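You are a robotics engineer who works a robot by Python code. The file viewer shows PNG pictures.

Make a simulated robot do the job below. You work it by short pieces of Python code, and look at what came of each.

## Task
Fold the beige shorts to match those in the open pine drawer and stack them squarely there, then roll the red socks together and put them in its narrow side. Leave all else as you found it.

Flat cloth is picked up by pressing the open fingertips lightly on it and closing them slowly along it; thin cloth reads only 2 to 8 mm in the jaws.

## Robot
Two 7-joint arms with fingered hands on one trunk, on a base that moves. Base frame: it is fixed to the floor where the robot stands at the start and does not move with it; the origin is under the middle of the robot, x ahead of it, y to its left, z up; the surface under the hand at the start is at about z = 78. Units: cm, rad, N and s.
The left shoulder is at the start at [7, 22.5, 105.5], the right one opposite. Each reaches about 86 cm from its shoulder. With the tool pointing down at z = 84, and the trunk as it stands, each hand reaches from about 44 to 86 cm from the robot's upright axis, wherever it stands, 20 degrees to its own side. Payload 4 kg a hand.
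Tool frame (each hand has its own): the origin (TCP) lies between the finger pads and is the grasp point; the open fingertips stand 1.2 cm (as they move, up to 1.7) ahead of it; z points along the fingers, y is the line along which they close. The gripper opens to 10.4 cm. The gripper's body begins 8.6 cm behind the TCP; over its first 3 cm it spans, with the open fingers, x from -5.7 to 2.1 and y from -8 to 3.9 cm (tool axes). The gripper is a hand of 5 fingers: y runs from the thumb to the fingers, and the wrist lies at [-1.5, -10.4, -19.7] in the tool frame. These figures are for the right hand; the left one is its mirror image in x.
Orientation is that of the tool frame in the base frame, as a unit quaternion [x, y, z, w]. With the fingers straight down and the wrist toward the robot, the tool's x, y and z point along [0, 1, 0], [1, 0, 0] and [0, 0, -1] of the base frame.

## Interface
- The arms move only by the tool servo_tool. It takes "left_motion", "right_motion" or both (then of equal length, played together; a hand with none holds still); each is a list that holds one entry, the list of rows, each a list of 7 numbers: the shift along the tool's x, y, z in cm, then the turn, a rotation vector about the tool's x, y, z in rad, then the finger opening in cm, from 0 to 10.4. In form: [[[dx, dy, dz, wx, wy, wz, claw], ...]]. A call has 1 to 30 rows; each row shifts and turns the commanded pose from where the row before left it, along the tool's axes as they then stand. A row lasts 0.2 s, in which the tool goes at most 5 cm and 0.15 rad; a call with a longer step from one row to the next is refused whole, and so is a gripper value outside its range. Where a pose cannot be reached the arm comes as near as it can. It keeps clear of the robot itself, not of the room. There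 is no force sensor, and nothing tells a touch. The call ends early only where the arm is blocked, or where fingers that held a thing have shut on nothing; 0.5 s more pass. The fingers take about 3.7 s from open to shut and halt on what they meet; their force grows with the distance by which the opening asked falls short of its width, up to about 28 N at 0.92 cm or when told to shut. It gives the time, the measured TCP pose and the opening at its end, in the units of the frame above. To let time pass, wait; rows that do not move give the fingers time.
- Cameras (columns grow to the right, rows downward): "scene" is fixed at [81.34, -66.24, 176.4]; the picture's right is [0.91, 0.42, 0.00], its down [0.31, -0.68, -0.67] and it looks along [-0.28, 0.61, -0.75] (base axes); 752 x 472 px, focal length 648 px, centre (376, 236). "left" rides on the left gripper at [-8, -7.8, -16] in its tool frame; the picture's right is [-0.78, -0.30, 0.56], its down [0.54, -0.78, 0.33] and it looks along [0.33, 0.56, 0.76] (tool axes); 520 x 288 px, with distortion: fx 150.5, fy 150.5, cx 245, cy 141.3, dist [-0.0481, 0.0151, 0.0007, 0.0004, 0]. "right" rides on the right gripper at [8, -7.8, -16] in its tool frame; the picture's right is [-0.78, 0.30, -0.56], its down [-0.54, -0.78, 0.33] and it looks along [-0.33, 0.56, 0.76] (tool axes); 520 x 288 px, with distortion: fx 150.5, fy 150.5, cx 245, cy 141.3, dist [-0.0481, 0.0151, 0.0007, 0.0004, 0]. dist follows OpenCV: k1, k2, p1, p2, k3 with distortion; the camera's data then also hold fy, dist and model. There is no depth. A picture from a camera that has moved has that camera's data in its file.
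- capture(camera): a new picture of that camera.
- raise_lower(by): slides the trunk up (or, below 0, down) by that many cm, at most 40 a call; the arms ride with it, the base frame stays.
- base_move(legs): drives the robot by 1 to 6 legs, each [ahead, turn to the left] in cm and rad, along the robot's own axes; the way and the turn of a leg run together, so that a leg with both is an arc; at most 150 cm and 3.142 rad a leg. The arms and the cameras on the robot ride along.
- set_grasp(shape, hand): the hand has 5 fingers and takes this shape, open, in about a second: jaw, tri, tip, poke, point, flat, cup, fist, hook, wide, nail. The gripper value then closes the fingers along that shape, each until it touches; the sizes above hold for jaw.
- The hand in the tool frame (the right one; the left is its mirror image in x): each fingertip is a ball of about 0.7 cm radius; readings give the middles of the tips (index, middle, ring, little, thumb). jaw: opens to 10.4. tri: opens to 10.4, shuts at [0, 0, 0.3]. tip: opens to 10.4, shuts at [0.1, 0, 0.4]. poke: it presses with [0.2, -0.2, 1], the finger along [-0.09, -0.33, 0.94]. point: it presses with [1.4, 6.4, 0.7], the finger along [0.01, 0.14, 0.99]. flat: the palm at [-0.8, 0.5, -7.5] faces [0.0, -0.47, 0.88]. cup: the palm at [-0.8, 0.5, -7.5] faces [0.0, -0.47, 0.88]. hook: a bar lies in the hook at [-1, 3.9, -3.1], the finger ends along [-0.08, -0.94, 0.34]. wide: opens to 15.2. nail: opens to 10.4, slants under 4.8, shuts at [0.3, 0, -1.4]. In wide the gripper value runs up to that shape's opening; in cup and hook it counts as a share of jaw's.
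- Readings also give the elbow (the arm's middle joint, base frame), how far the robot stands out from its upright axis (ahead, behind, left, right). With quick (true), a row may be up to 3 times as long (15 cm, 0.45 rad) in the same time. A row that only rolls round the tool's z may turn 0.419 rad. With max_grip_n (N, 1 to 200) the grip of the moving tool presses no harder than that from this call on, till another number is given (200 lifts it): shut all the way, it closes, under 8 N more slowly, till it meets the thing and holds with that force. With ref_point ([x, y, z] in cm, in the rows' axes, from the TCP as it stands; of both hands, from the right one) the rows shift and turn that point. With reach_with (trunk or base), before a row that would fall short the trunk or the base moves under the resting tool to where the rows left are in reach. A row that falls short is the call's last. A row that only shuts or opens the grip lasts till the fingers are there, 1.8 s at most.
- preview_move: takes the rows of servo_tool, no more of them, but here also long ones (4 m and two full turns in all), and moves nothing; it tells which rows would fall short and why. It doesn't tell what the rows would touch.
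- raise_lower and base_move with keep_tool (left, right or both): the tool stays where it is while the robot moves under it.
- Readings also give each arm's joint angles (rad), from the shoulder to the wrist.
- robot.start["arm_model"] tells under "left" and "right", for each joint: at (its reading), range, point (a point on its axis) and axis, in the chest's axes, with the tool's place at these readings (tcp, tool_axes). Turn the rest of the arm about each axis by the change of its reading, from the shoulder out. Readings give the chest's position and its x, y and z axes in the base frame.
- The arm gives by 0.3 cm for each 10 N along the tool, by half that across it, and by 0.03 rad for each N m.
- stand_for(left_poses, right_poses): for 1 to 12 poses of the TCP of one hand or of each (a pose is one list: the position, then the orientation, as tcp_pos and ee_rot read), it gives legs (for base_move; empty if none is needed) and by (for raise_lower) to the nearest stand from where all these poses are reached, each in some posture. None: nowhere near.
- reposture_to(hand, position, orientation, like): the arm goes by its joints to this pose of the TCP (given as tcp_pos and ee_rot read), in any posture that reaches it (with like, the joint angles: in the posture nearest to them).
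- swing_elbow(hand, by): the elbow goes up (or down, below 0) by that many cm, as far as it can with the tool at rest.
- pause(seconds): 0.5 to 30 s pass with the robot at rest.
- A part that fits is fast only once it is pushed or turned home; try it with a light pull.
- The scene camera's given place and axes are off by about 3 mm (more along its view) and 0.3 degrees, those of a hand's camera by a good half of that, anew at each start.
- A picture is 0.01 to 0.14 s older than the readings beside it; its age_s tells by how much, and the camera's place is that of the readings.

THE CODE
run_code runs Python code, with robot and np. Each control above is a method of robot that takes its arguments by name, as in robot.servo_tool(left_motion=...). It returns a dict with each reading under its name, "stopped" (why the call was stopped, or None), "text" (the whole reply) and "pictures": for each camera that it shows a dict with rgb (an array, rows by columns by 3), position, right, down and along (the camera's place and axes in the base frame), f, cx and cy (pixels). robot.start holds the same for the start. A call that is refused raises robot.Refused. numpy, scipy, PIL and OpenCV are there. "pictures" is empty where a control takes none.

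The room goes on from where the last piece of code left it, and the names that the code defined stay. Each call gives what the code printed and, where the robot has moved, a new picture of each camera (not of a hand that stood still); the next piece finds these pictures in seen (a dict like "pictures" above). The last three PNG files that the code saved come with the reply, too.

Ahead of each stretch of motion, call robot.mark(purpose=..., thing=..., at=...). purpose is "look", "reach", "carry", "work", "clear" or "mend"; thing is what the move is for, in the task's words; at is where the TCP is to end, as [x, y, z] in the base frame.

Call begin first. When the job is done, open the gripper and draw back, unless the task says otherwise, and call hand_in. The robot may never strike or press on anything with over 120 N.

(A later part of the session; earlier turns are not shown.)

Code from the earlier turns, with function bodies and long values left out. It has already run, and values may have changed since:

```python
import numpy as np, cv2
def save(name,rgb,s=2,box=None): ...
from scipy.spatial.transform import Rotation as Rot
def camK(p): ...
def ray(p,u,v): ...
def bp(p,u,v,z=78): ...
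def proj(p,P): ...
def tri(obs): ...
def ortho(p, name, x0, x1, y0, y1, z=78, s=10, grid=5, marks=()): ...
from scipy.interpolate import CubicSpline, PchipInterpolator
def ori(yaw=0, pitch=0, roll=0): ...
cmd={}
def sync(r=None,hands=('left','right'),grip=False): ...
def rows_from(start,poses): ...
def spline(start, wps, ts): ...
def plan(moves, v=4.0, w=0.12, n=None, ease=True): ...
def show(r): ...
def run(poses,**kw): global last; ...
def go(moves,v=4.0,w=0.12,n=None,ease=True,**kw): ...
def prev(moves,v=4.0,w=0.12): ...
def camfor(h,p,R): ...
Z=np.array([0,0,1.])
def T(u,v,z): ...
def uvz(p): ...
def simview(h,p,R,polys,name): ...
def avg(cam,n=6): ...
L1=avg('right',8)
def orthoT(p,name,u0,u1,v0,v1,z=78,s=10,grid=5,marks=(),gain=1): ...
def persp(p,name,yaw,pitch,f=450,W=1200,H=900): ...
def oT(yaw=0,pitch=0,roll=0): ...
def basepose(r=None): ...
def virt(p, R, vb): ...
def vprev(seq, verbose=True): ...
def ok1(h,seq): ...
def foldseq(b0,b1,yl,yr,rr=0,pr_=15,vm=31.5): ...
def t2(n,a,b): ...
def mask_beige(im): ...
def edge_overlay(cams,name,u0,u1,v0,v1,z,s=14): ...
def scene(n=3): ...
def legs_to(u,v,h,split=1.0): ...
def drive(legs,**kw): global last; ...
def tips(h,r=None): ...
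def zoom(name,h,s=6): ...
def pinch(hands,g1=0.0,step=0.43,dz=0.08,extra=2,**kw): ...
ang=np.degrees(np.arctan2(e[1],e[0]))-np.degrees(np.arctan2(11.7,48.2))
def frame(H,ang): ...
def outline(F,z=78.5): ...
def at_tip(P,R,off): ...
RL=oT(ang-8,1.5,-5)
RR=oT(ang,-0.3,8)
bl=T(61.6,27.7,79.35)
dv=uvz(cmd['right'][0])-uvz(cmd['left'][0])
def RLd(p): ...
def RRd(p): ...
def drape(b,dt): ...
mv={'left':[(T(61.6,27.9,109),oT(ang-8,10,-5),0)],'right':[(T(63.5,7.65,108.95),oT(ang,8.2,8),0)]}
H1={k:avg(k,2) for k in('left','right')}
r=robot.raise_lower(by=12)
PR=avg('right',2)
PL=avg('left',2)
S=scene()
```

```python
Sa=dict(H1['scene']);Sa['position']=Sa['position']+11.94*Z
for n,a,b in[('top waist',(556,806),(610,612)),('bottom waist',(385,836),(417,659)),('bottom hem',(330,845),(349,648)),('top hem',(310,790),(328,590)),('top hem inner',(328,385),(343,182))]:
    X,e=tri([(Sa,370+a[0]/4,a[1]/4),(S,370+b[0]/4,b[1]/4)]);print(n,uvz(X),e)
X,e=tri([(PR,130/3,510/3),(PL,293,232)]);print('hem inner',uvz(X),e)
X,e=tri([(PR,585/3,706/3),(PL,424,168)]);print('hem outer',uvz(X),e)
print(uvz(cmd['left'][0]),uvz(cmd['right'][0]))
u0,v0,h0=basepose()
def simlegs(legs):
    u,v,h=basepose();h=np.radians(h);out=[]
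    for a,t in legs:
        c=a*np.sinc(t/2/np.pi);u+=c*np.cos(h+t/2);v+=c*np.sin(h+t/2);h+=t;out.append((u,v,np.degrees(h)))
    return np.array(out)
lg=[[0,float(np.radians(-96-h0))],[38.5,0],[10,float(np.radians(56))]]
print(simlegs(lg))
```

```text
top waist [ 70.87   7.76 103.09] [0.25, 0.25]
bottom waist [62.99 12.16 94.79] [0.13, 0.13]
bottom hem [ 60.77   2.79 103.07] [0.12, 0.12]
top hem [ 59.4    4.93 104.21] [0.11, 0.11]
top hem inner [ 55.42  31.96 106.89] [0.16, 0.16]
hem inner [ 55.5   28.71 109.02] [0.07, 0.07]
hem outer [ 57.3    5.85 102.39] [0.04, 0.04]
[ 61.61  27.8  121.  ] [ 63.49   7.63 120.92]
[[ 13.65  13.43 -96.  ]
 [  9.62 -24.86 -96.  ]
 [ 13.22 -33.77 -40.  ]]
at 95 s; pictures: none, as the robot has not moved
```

```python
lg=[[0,float(np.radians(-97.5-h0))],[38.5,0],[10,float(np.radians(57.5))]]
print(simlegs(lg))
robot.mark(purpose='carry',thing='beige shorts',at=list(T(48,-65,121)))
r=drive(lg)
print(uvz(cmd['left'][0]),uvz(cmd['right'][0]))
PR=avg('right',1);PL=avg('left',1);save('b.png',PR['rgb'],3);save('a.png',PL['rgb'],3)
```

```text
[[ 13.65  13.43 -97.5 ]
 [  8.62 -24.74 -97.5 ]
 [ 12.1  -33.68 -40.  ]]
t 105.0 stopped None
left [ 62.23 -54.9  121.  ] err [0. 0. 0.] rot 0.000 grip 0.6 q [ 1.83  0.44 -1.19  1.89  1.24 -1.54  1.12] elbow [67.2, -16.6, 126.4]
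right [ 48.94 -70.26 120.96] err [0. 0. 0.] rot 0.000 grip 0.07 q [ 1.89  0.99 -1.14  2.21  1.35 -1.79  1.39] elbow [17.7, -85.5, 124.9]
base [18.82, -30.4, -0.491] chest [18.53, -30.31, 117.89]
stand [ 12.94 -33.33 -38.68]
[ 51.13 -65.37 121.  ] [ 35.25 -78.03 120.96]
at 105 s; pictures: scene, right, left, b.png, a.png
```

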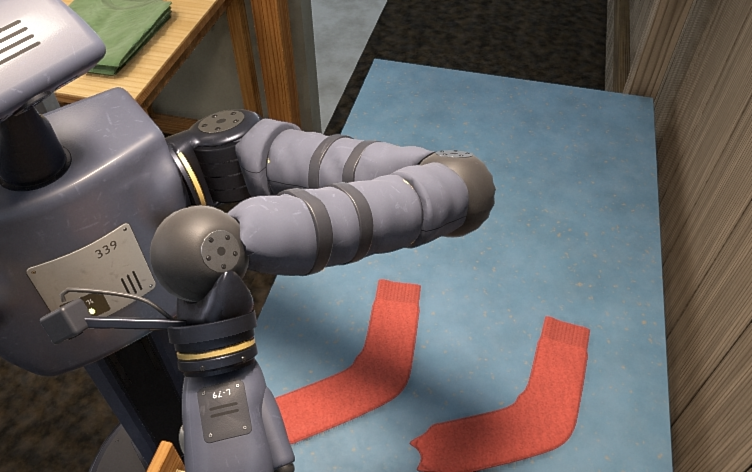

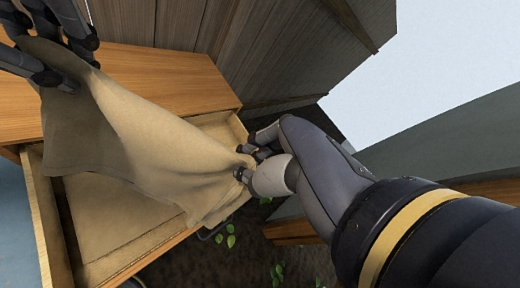

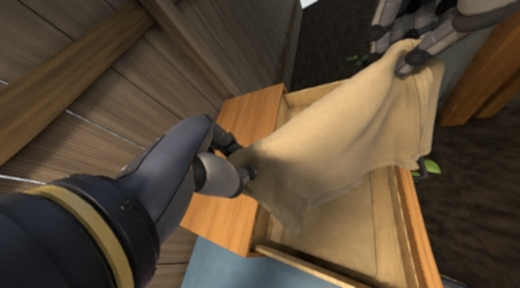

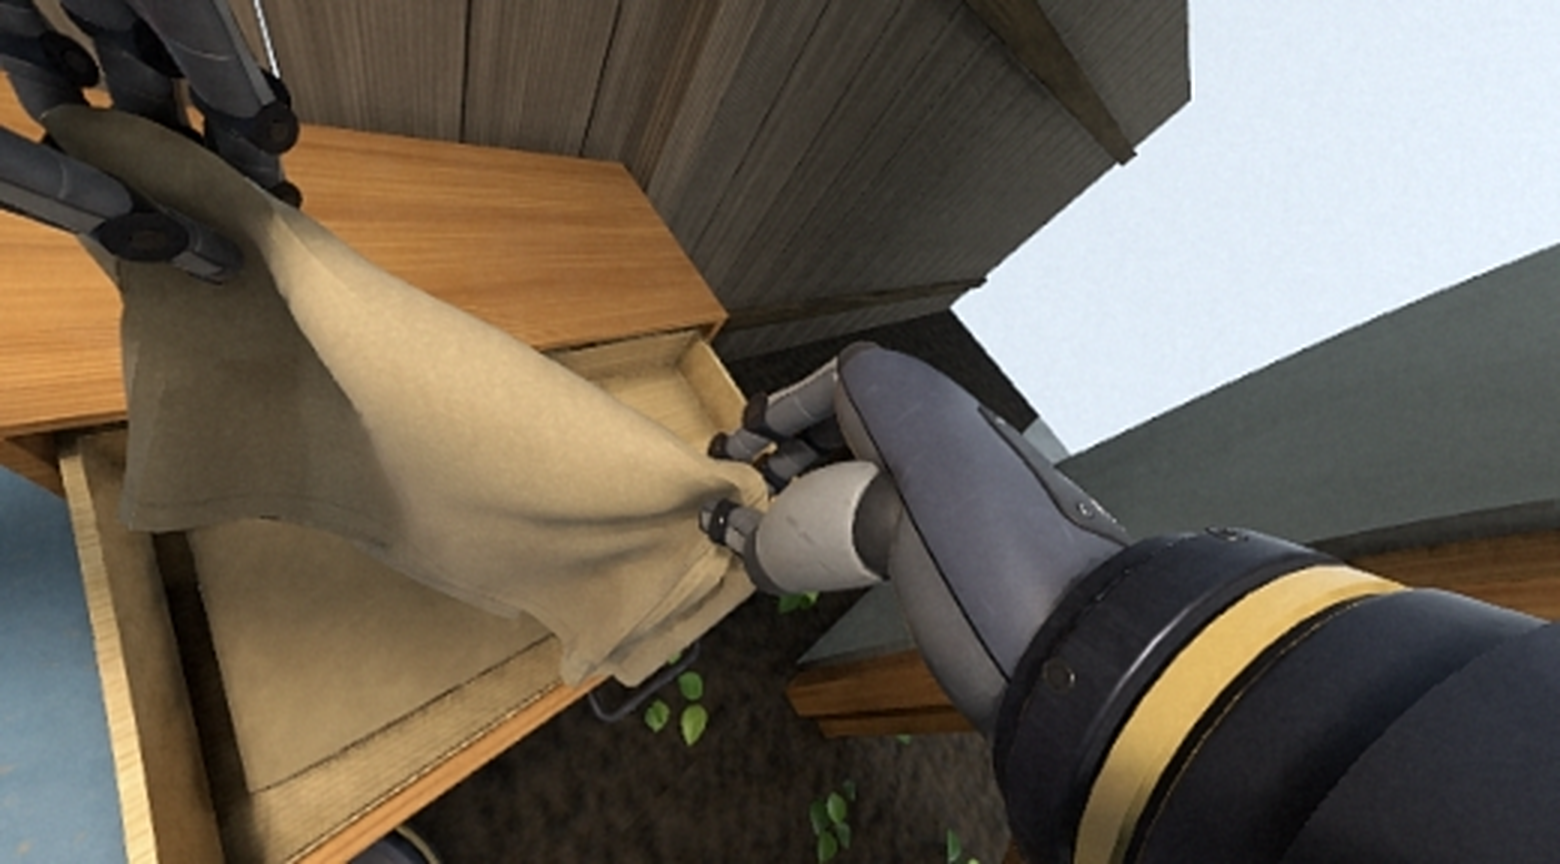

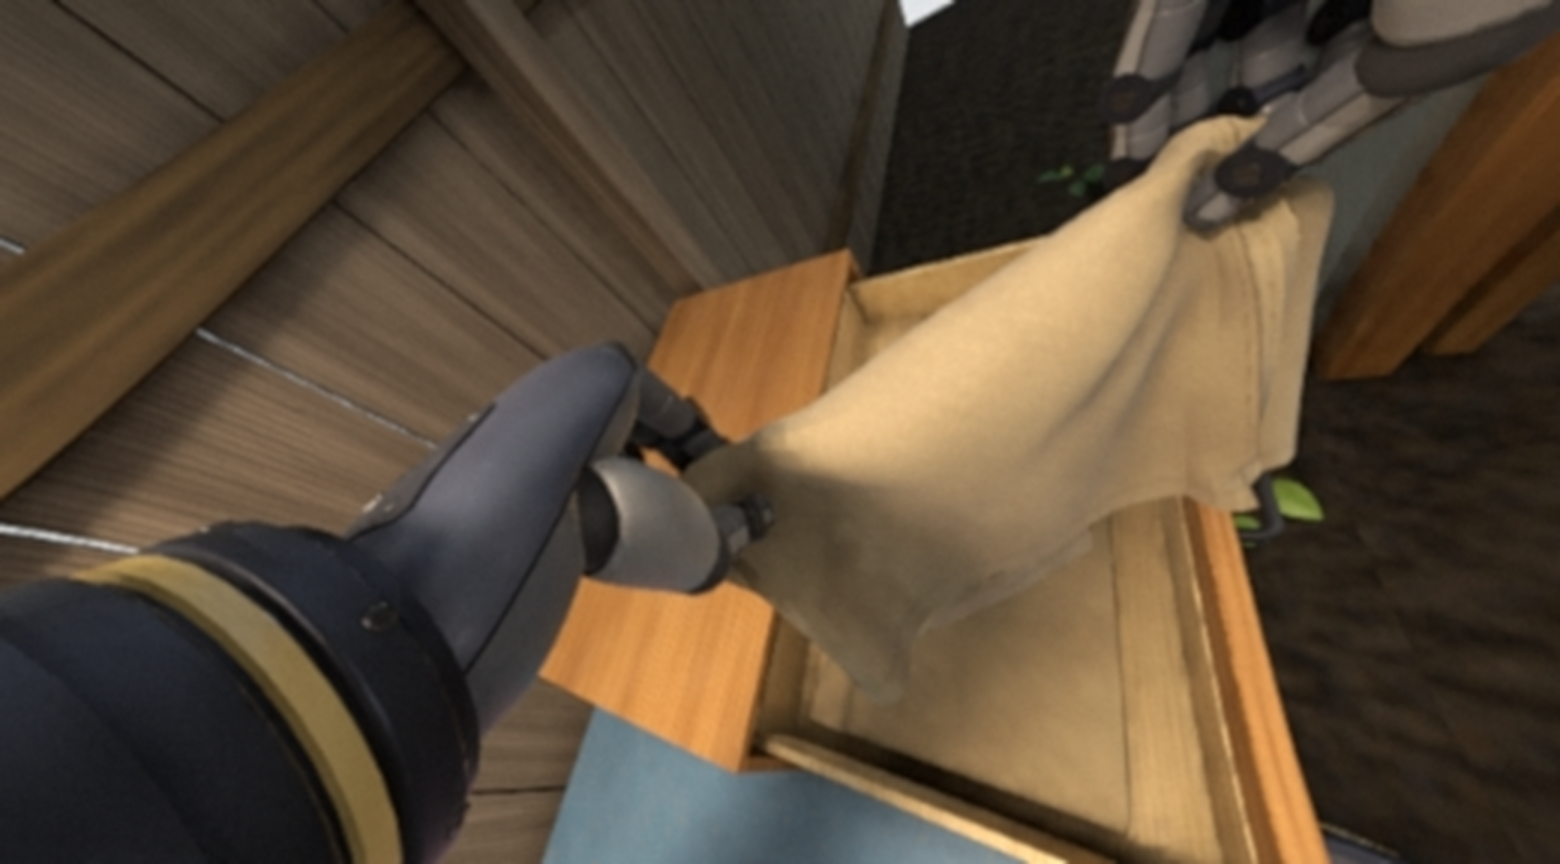

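```python
print(tips('right'));print(tips('left'))
model=[uvz(bp(L1,u/3,v/3,82.3)) for u,v in[(188,277),(465,224),(480,253),(525,275),(588,263),(690,410),(455,583)]]
print(np.array(model))
orthoT(PR,'o1.png',25,75,-100,-45,82.3,16,marks=model)
orthoT(PL,'o2.png',25,75,-100,-45,82.3,16,marks=model)
X,e=tri([(PR,249/3,793/3),(L1,455/3,583/3)]);print(uvz(X),e)
X,e=tri([(PR,727/3,315/3),(PL,849/3,249/3)]);print(uvz(X),e)
X,e=tri([(PR,130/3,527/3),(PL,890/3,702/3)]);print('hem inner',uvz(X),e)
X,e=tri([(PR,630/3,686/3),(PL,1295/3,462/3)]);print('hem outer low',uvz(X),e)
```

```text
[[ 36.87 -78.2  120.77]
 [ 35.02 -79.57 120.37]
 [ 33.28 -79.89 120.58]
 [ 32.06 -81.   121.74]
 [ 35.34 -77.65 120.92]]
[[ 51.79 -66.64 120.93]
 [ 52.63 -65.73 120.81]
 [ 53.84 -64.46 120.95]
 [ 55.13 -63.78 121.94]
 [ 50.61 -65.36 120.91]]
[[ 64.02 -55.96  82.3 ]
 [ 63.59 -75.17  82.3 ]
 [ 60.33 -74.37  82.3 ]
 [ 56.85 -76.71  82.3 ]
 [ 55.88 -84.2   82.3 ]
 [ 36.48 -81.94  82.3 ]
 [ 37.66 -55.51  82.3 ]]
[ 37.73 -55.49  82.48] [0.07, 0.07]
[  65.16 -118.22   93.34] [0.2, 0.2]
hem inner [ 48.1  -59.55 108.46] [0.01, 0.01]
hem outer low [ 29.57 -76.74 102.24] [0.26, 0.26]
at 105 s; pictures: o1.png, o2.png
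```

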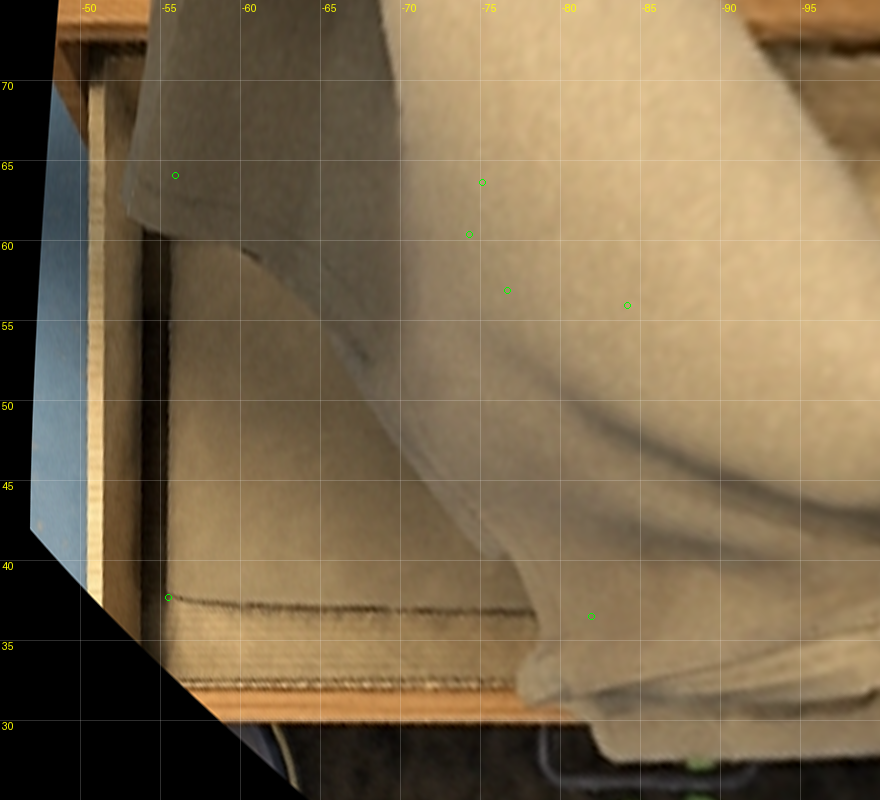

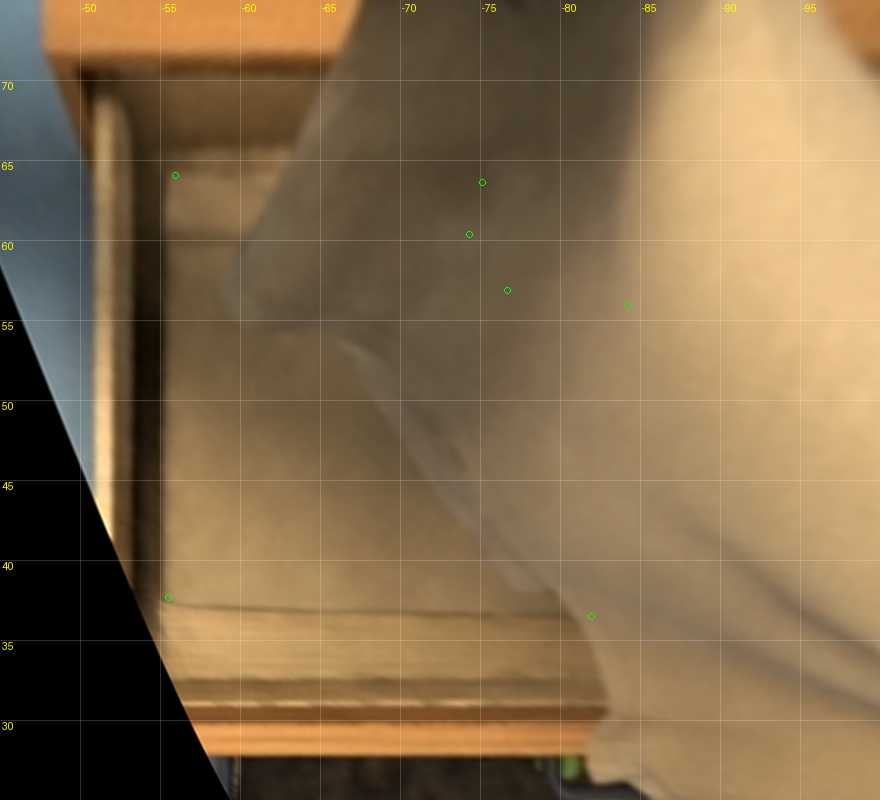

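```python
SP=20.25
def pair(u,v,z,yaw,p):
    d=Rot.from_euler('z',yaw,degrees=True).apply([0,SP/2,0])
    return {'left':(T(u+d[0],v+d[1],z),oT(yaw-8,p,-5),0),'right':(T(u-d[0],v-d[1],z-0.05),oT(yaw,p-1.8,8),0)}
def pairpath(wps,N):
    W=np.array(wps,float);L=np.r_[0,np.cumsum([max(np.linalg.norm(b[:3]-a[:3]),abs(b[3]-a[3])*0.45,abs(b[4]-a[4])*0.3) for a,b in zip(W,W[1:])])];f=PchipInterpolator(L/L[-1],W,axis=0)
    vel=np.ones(N);vel[0]=vel[-1]=0.35;vel[1]=vel[-2]=0.7;s=np.cumsum(vel)/vel.sum()
    ps_=[pair(*f(t)) for t in s];return {h:[p[h] for p in ps_] for h in('left','right')}
def pv(poses):
    r=robot.preview_move(**{h+'_motion':[rows_from(cmd[h],poses[h])] for h in poses});print('\n'.join(l for l in r['text'].split('\n') if 'fingertips' not in l));return 'fall short' not in r['text']
l=uvz(cmd['left'][0]);r_=uvz(cmd['right'][0]);m=(l+r_)/2;yw=np.degrees(np.arctan2(-(l-r_)[0],(l-r_)[1]));print(m,yw,np.linalg.norm(l-r_))
VM=-69.85
ps1=pairpath([(m[0],m[1],121,yw,10),(54,VM-0.5,120,-14,14),(58.5,VM,117,0,16),(60,VM,110.5,0,18)],18)
if pv(ps1):
    robot.mark(purpose='carry',thing='beige shorts',at=list(ps1['left'][-1][0]))
    r=run(ps1)
    PR=r['pictures'].get('right') or avg('right',1);PL=r['pictures'].get('left') or avg('left',1);save('b.png',PR['rgb'],3);save('a.png',PL['rgb'],3)
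```

```text
[ 43.19 -71.7  120.98] -51.41748587395061 20.31145735785594
every row is in reach
t 112.4 stopped None
left [ 69.96 -47.73 110.4 ] err [ 0.04 -0.   -0.1 ] rot 0.009 grip 0.6 q [ 2.1   0.38 -1.87  2.01  1.13 -1.73  2.13] elbow [64.4, -17.3, 133.3]
right [ 73.74 -67.61 110.4 ] err [ 0.11  0.03 -0.05] rot 0.006 grip 0.05 q [ 1.48  0.6  -1.16  1.46  1.41 -0.98  0.22] elbow [30.9, -81.8, 116.0]
base [18.82, -30.4, -0.491] chest [18.61, -30.28, 117.92]
at 113 s; pictures: scene, right, left, b.png, a.png
```

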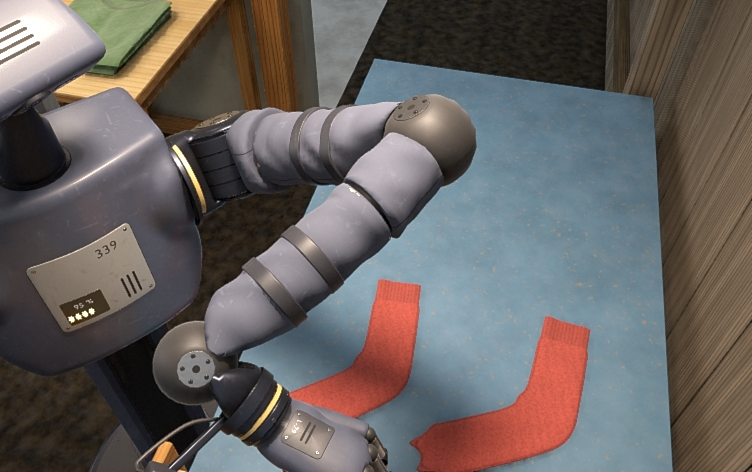

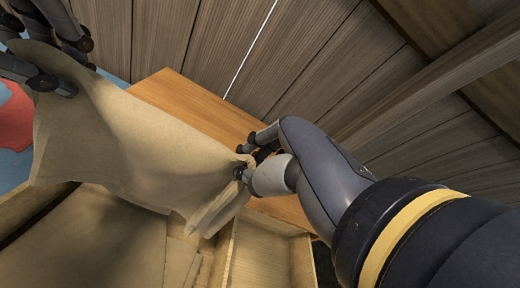

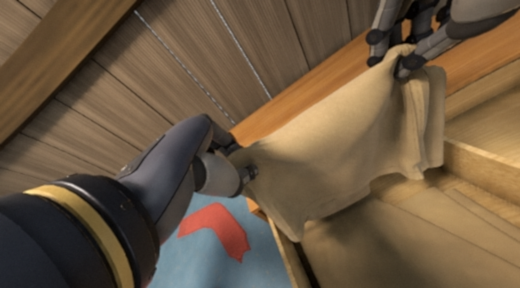

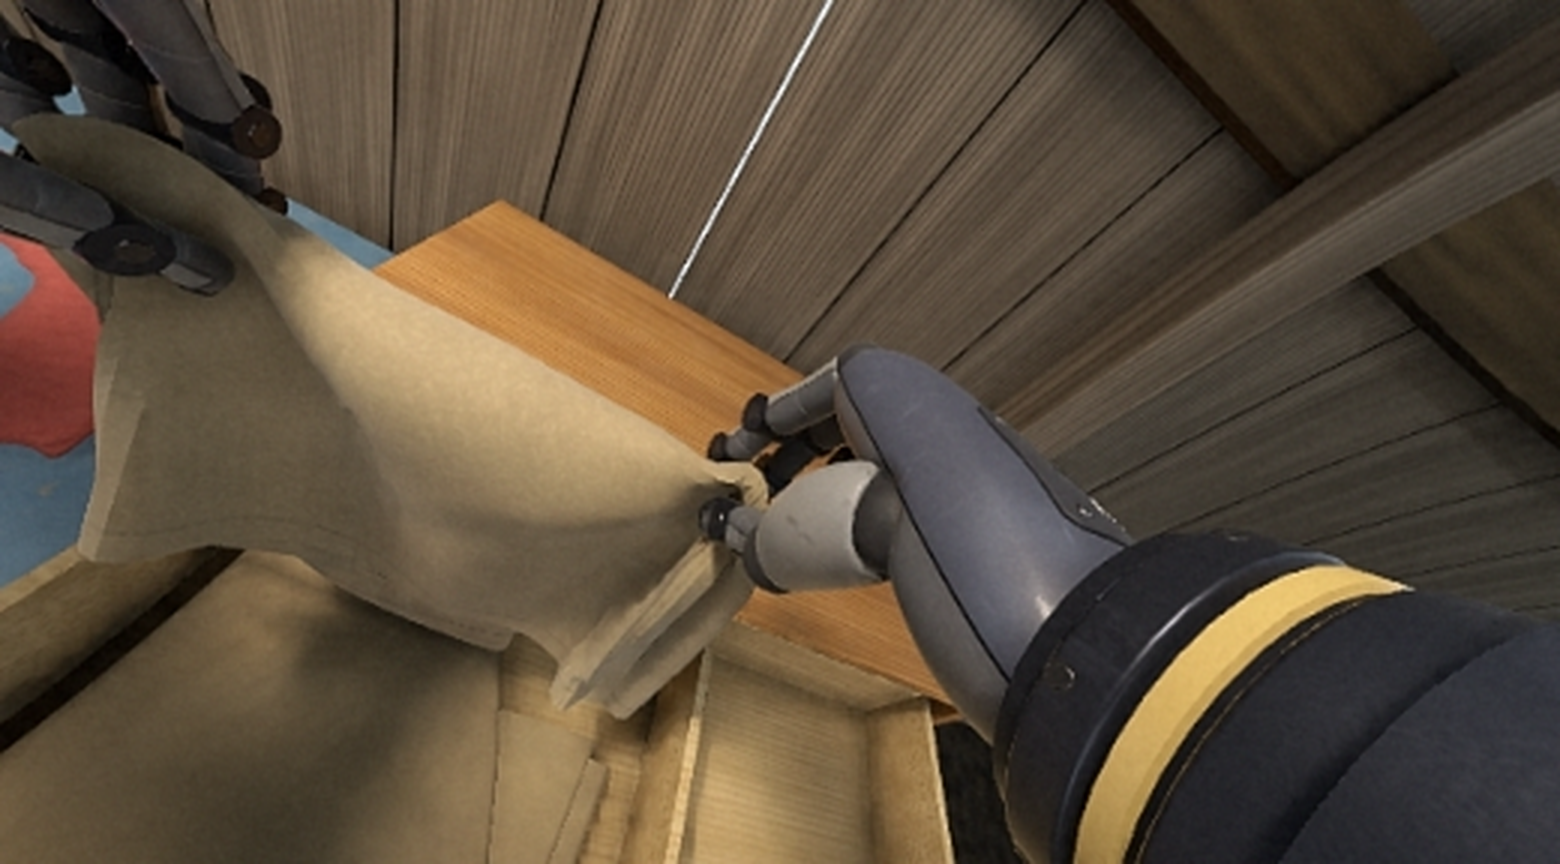

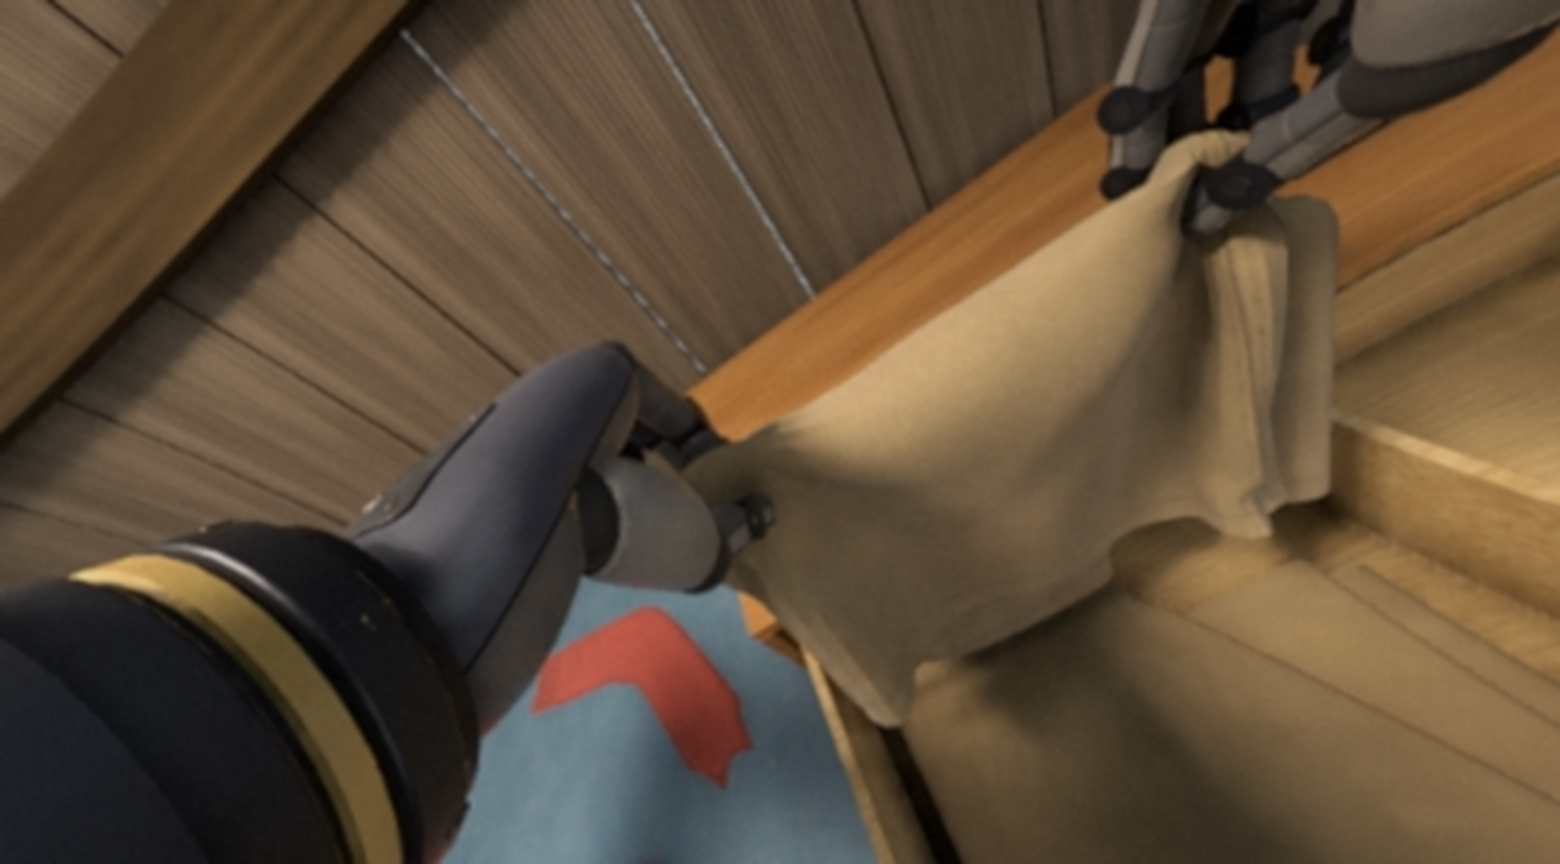

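```python
for n,a,b in[('waist corner',(500,650),(1112,583)),('hem inner',(88,562),(890,727)),('hem outer top',(560,708),(1268,537)),('hem outer low',(620,717),(1328,495)),('model hem corner',(500,711),(1296,560))]:
    X,e=tri([(PR,a[0]/3,a[1]/3),(PL,b[0]/3,b[1]/3)]);print(n,uvz(X),e)
print(tips('right'))
```

```text
waist corner [ 60.12 -74.93  82.25] [0.03, 0.03]
hem inner [ 54.43 -58.28  96.87] [0.12, 0.12]
hem outer top [ 55.24 -79.3   92.94] [0.03, 0.03]
hem outer low [ 55.97 -83.32  91.9 ] [0.05, 0.05]
model hem corner [ 52.57 -75.69 100.23] [0.3, 0.3]
[[ 61.3  -78.84 110.36]
 [ 61.22 -81.13 109.95]
 [ 60.32 -82.68 110.05]
 [ 60.11 -84.31 111.07]
 [ 59.89 -79.66 110.33]]
at 113 s; pictures: none, as the robot has not moved
```

```python
ps1=pairpath([(60,VM,110.5,0,18),(62.3,VM,111.6,0,21),(63.6,VM,110.2,0,24),(59.5,VM,105.5,0,27),(56.5,VM,100.5,0,27),(50,VM,94.5,-1,14)],20)
if pv(ps1):
    robot.mark(purpose='carry',thing='beige shorts',at=list(T(39,-59.8,85)))
    r=run(ps1)
    PR=r['pictures'].get('right') or avg('right',1);PL=r['pictures'].get('left') or avg('left',1);save('b.png',PR['rgb'],3);save('a.png',PL['rgb'],3)
```

```text
every row is in reach
t 119.1 stopped None
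left [ 60.33 -49.46  94.48] err [ 0.07  0.07 -0.02] rot 0.004 grip 0.6 q [ 1.81  0.12 -2.01  2.1   1.   -1.79  2.57] elbow [64.7, -27.1, 125.0]
right [ 63.62 -69.45  94.42] err [-0.    0.05 -0.03] rot 0.004 grip 0.05 q [ 1.16  0.9  -1.24  1.81  1.25 -0.76  0.29] elbow [20.4, -84.8, 109.8]
base [18.82, -30.4, -0.491] chest [18.59, -30.29, 117.83]
at 119 s; pictures: scene, right, left, b.png, a.png
```

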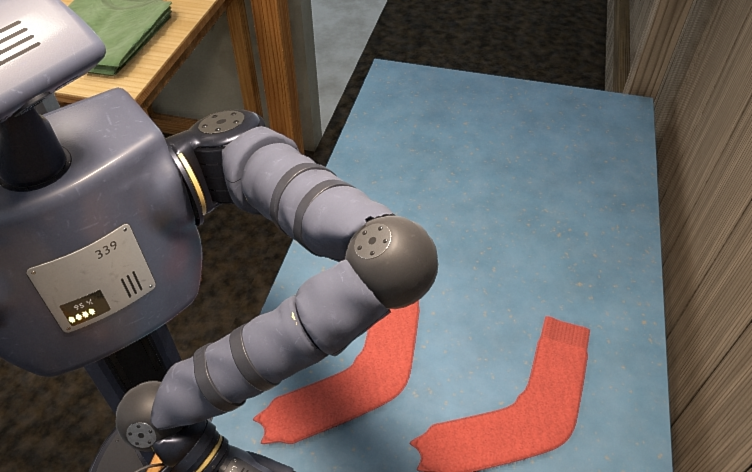

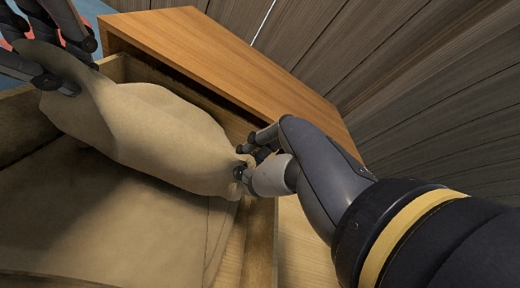

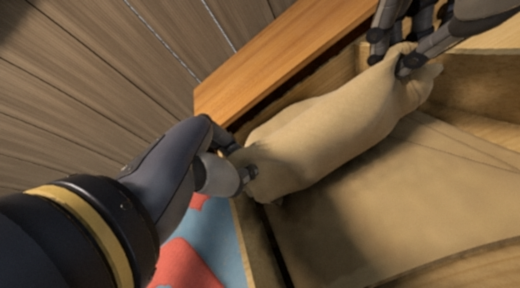

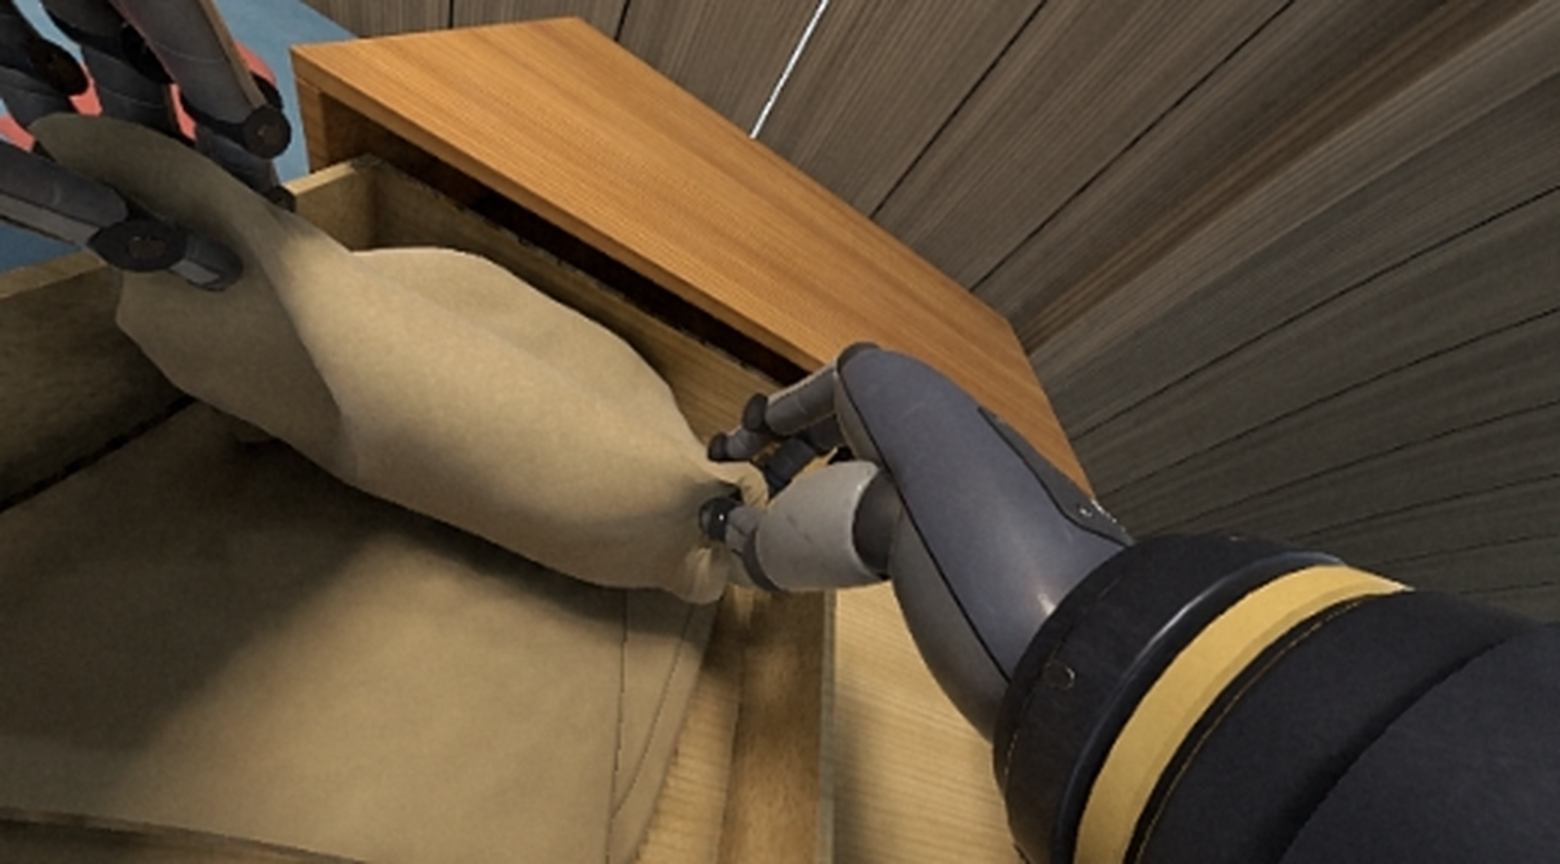

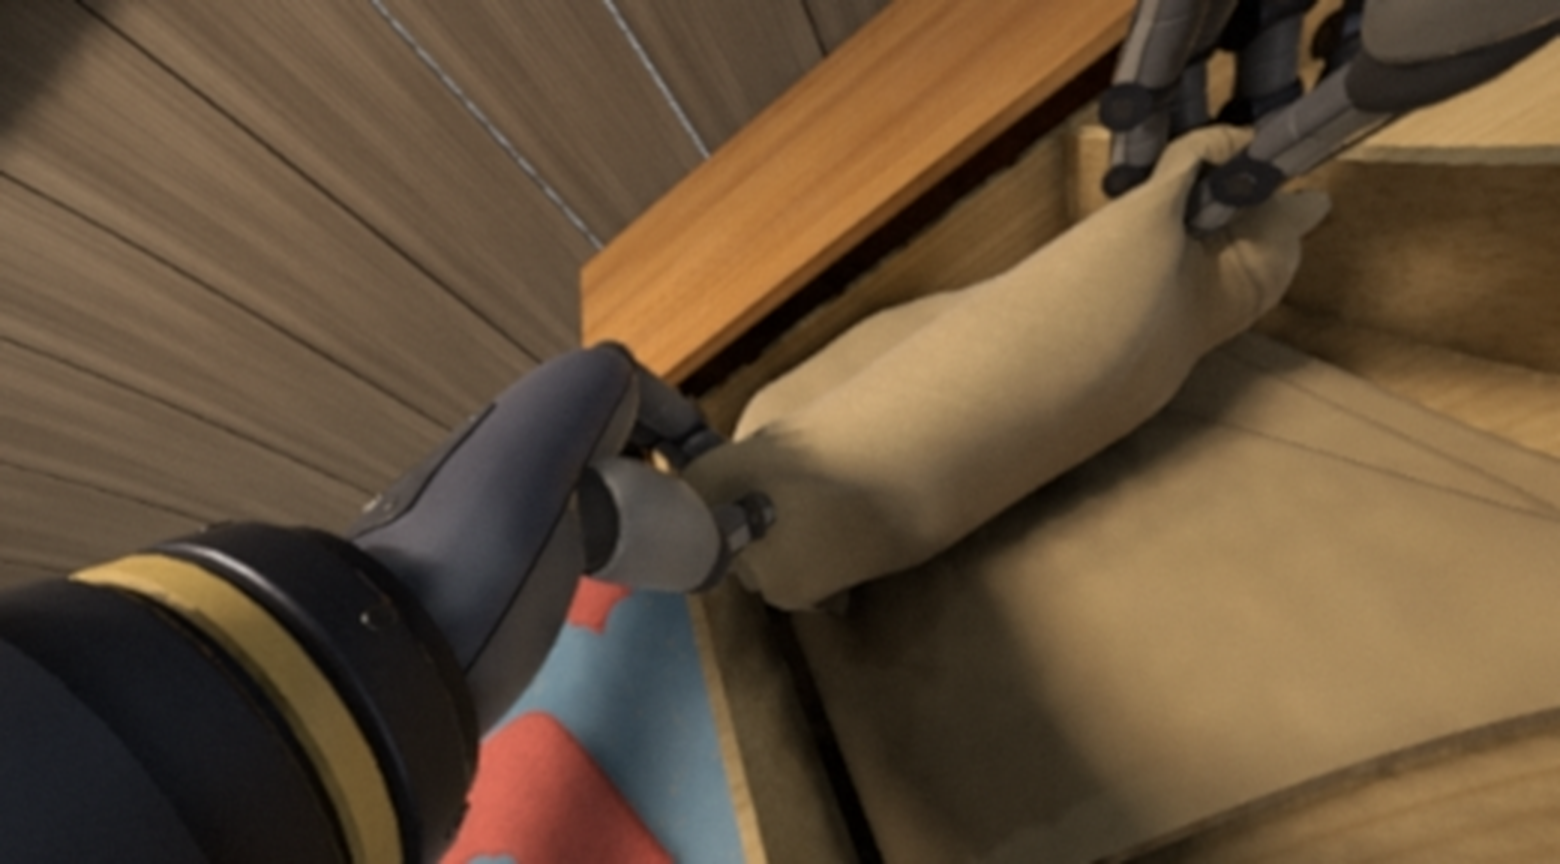

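```python
print(uvz(PR['position']),uvz(PL['position']))
for uv in[(400,248),(480,256),(560,305),(640,360),(680,420)]:
    print(uv,[uvz(bp(PR,uv[0]/3,uv[1]/3,z)) for z in(83,86,89,92)])
for uv in[(745,410),(800,370),(880,312),(960,290)]:
    print(uv,[uvz(bp(PL,uv[0]/3,uv[1]/3,z)) for z in(83,86,89,92)])
print('front bend',[uvz(bp(PR,500/3,545/3,z)) for z in(83,85,87)])
im=cv2.convertScaleAbs(PR['rgb'],alpha=1.5);save('b.png',im,7,(60,50,270,220))
im=cv2.convertScaleAbs(PL['rgb'],alpha=1.5);save('a.png',im,6,(220,40,460,220))
```

```text
[ 38.93 -73.83 109.4 ] [ 38.04 -64.6  108.86]
(400, 248) [array([ 66.77, -55.1 ,  83.  ]), array([ 63.61, -57.22,  86.  ]), array([ 60.45, -59.35,  89.  ]), array([ 57.28, -61.48,  92.  ])]
(480, 256) [array([ 70.29, -59.17,  83.  ]), array([ 66.73, -60.83,  86.  ]), array([ 63.16, -62.5 ,  89.  ]), array([ 59.6 , -64.16,  92.  ])]
(560, 305) [array([ 69.6 , -66.39,  83.  ]), array([ 66.12, -67.24,  86.  ]), array([ 62.63, -68.08,  89.  ]), array([ 59.15, -68.93,  92.  ])]
(640, 360) [array([ 68.21, -74.23,  83.  ]), array([ 64.88, -74.18,  86.  ]), array([ 61.55, -74.14,  89.  ]), array([ 58.23, -74.09,  92.  ])]
(680, 420) [array([ 64.06, -79.19,  83.  ]), array([ 61.2 , -78.58,  86.  ]), array([ 58.35, -77.97,  89.  ]), array([ 55.49, -77.36,  92.  ])]
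(745, 410) [array([ 69.74, -59.21,  83.  ]), array([ 66.06, -59.84,  86.  ]), array([ 62.38, -60.46,  89.  ]), array([ 58.7 , -61.09,  92.  ])]
(800, 370) [array([ 69.64, -65.33,  83.  ]), array([ 65.98, -65.25,  86.  ]), array([ 62.31, -65.16,  89.  ]), array([ 58.64, -65.08,  92.  ])]
(880, 312) [array([ 69.5 , -73.75,  83.  ]), array([ 65.85, -72.69,  86.  ]), array([ 62.2 , -71.63,  89.  ]), array([ 58.55, -70.56,  92.  ])]
(960, 290) [array([ 65.8 , -78.98,  83.  ]), array([ 62.58, -77.31,  86.  ]), array([ 59.36, -75.64,  89.  ]), array([ 56.14, -73.98,  92.  ])]
front bend [array([ 49.41, -71.95,  83.  ]), array([ 48.62, -72.09,  85.  ]), array([ 47.82, -72.24,  87.  ])]
at 119 s; pictures: b.png, a.png
```

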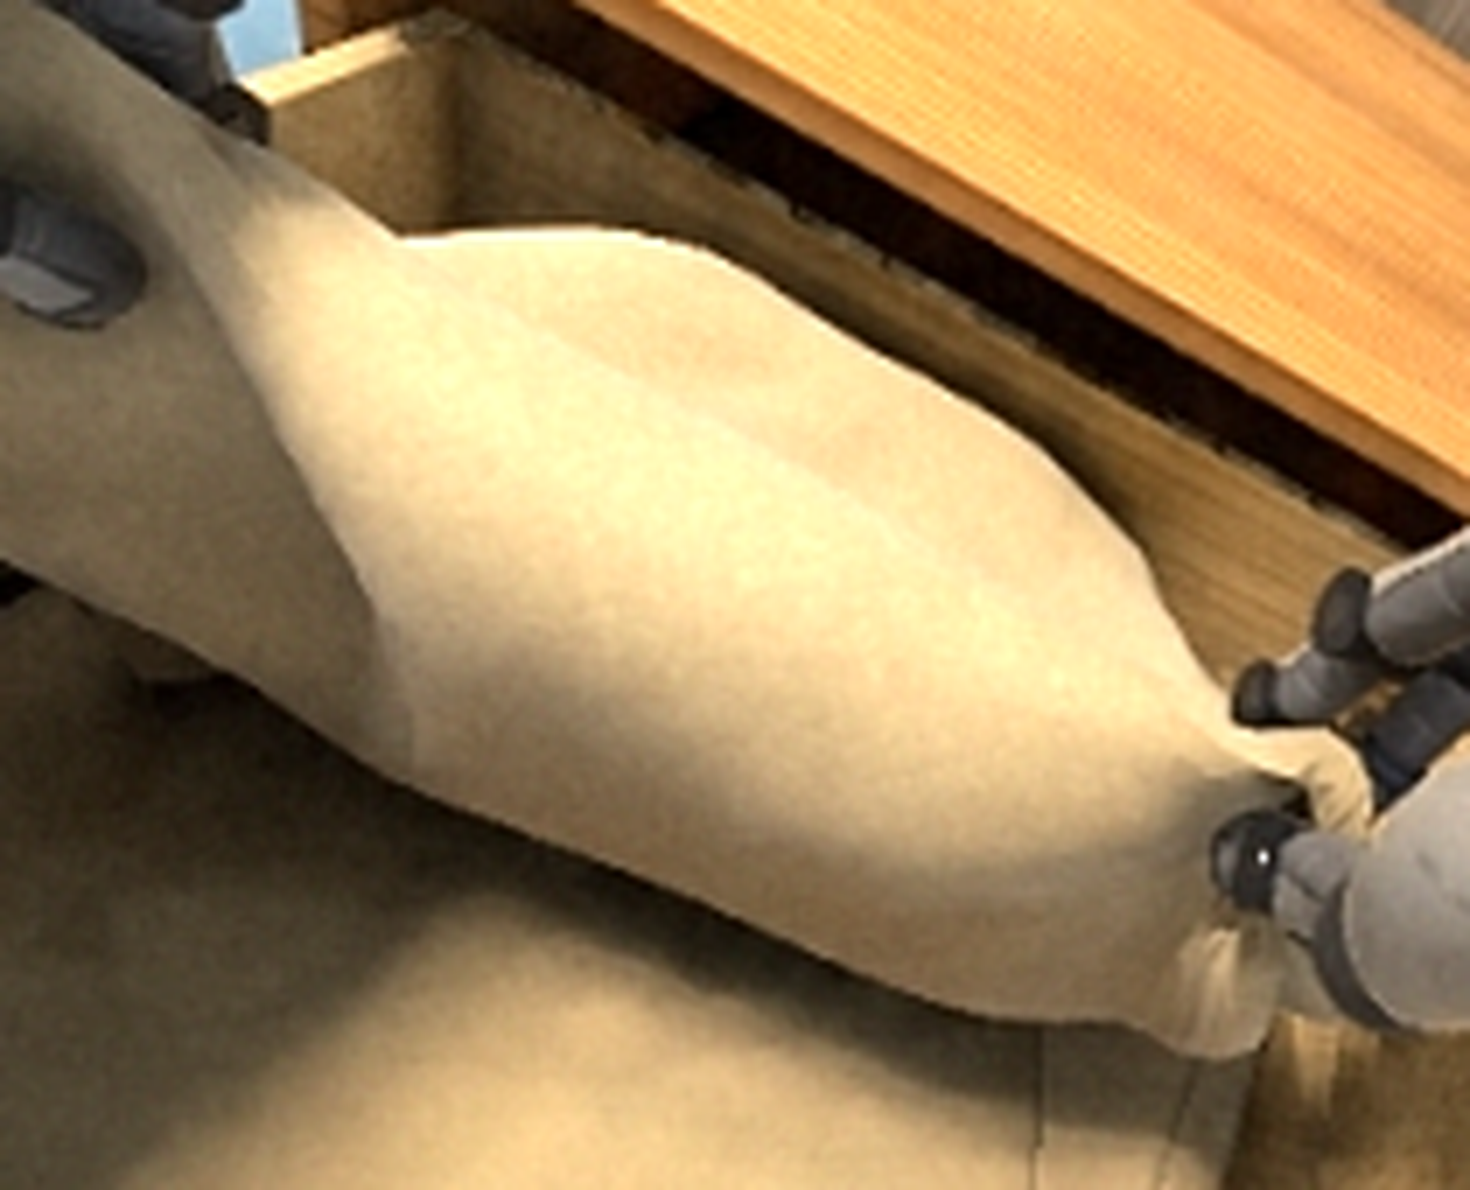

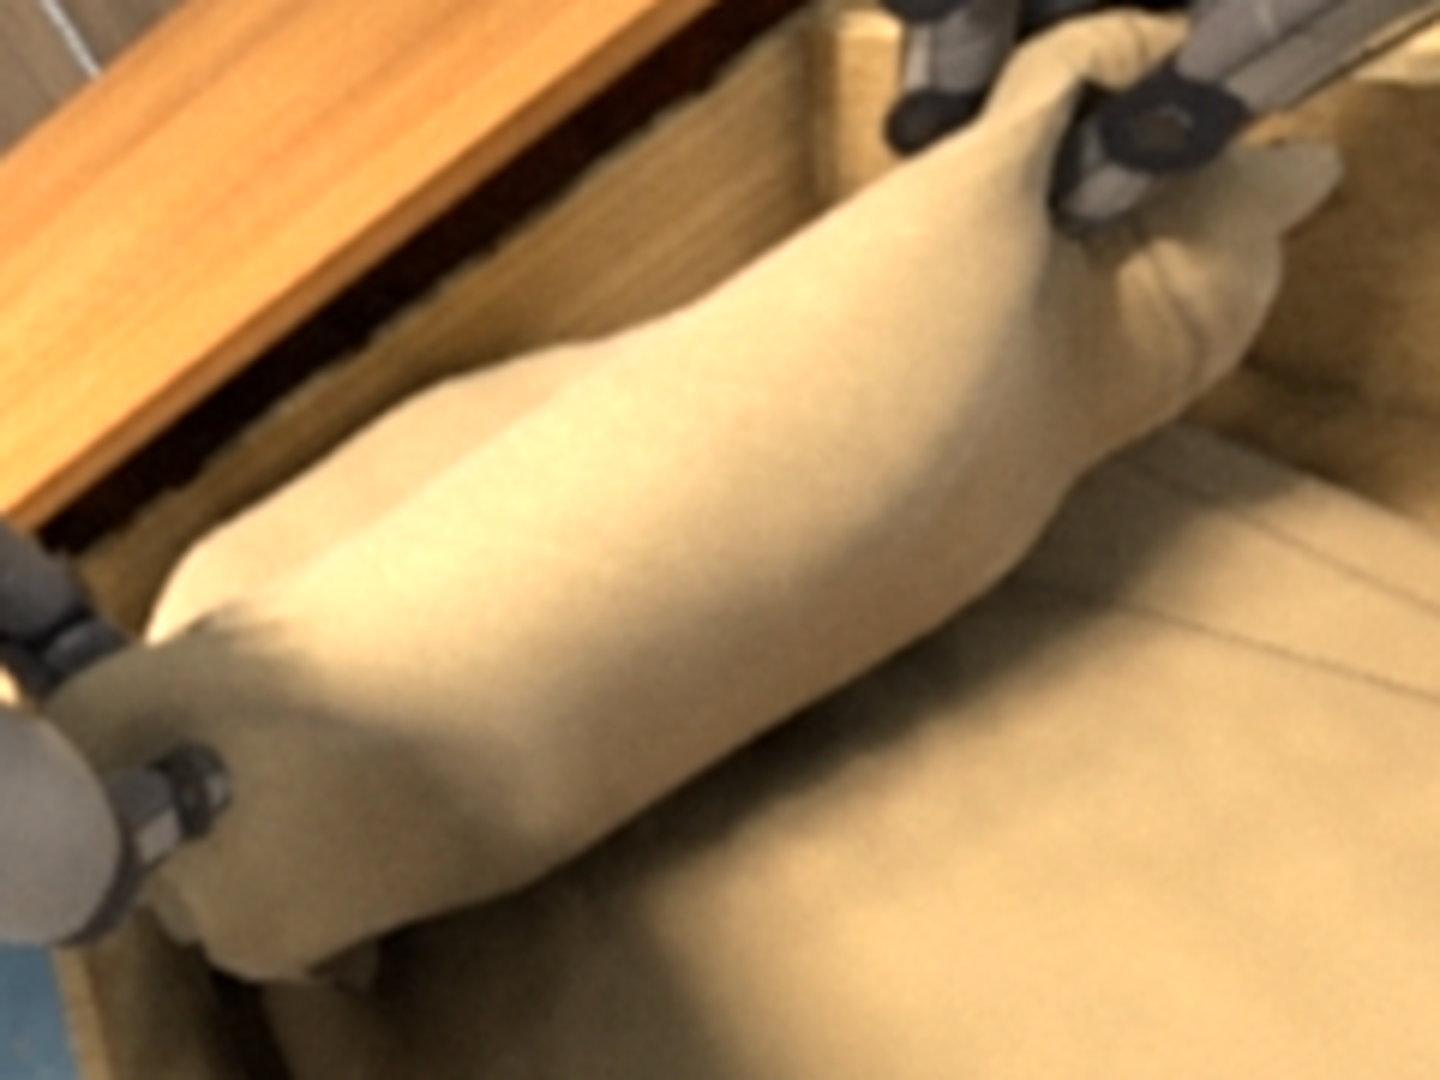

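```python
ps1=pairpath([(50,VM,94.5,-1,14),(44.5,VM,90.5,-2,0),(40,VM,87.3,-3,-10)],11)
if pv(ps1):
    robot.mark(purpose='carry',thing='beige shorts',at=list(T(39,-59.8,85)))
    r=run(ps1)
    PR=r['pictures'].get('right') or avg('right',1);PL=r['pictures'].get('left') or avg('left',1);save('b.png',PR['rgb'],3);save('a.png',PL['rgb'],3)
    orthoT(PR,'o1.png',28,72,-95,-48,83.5,18,marks=model)
```

```text
every row is in reach
t 122.1 stopped None
left [ 50.9  -51.3   87.28] err [ 0.12  0.01 -0.02] rot 0.004 grip 0.6 q [ 1.63  0.1  -1.94  2.06  1.09 -1.55  2.54] elbow [65.21, -27.9, 119.2]
right [ 53.51 -71.32  87.28] err [0.07 0.06 0.03] rot 0.005 grip 0.07 q [ 1.18  0.98 -1.36  1.84  1.36 -1.05  0.25] elbow [18.1, -85.4, 110.6]
base [18.82, -30.4, -0.491] chest [18.59, -30.28, 117.91]
at 122 s; pictures: scene, right, left, b.png, a.png, o1.png
```

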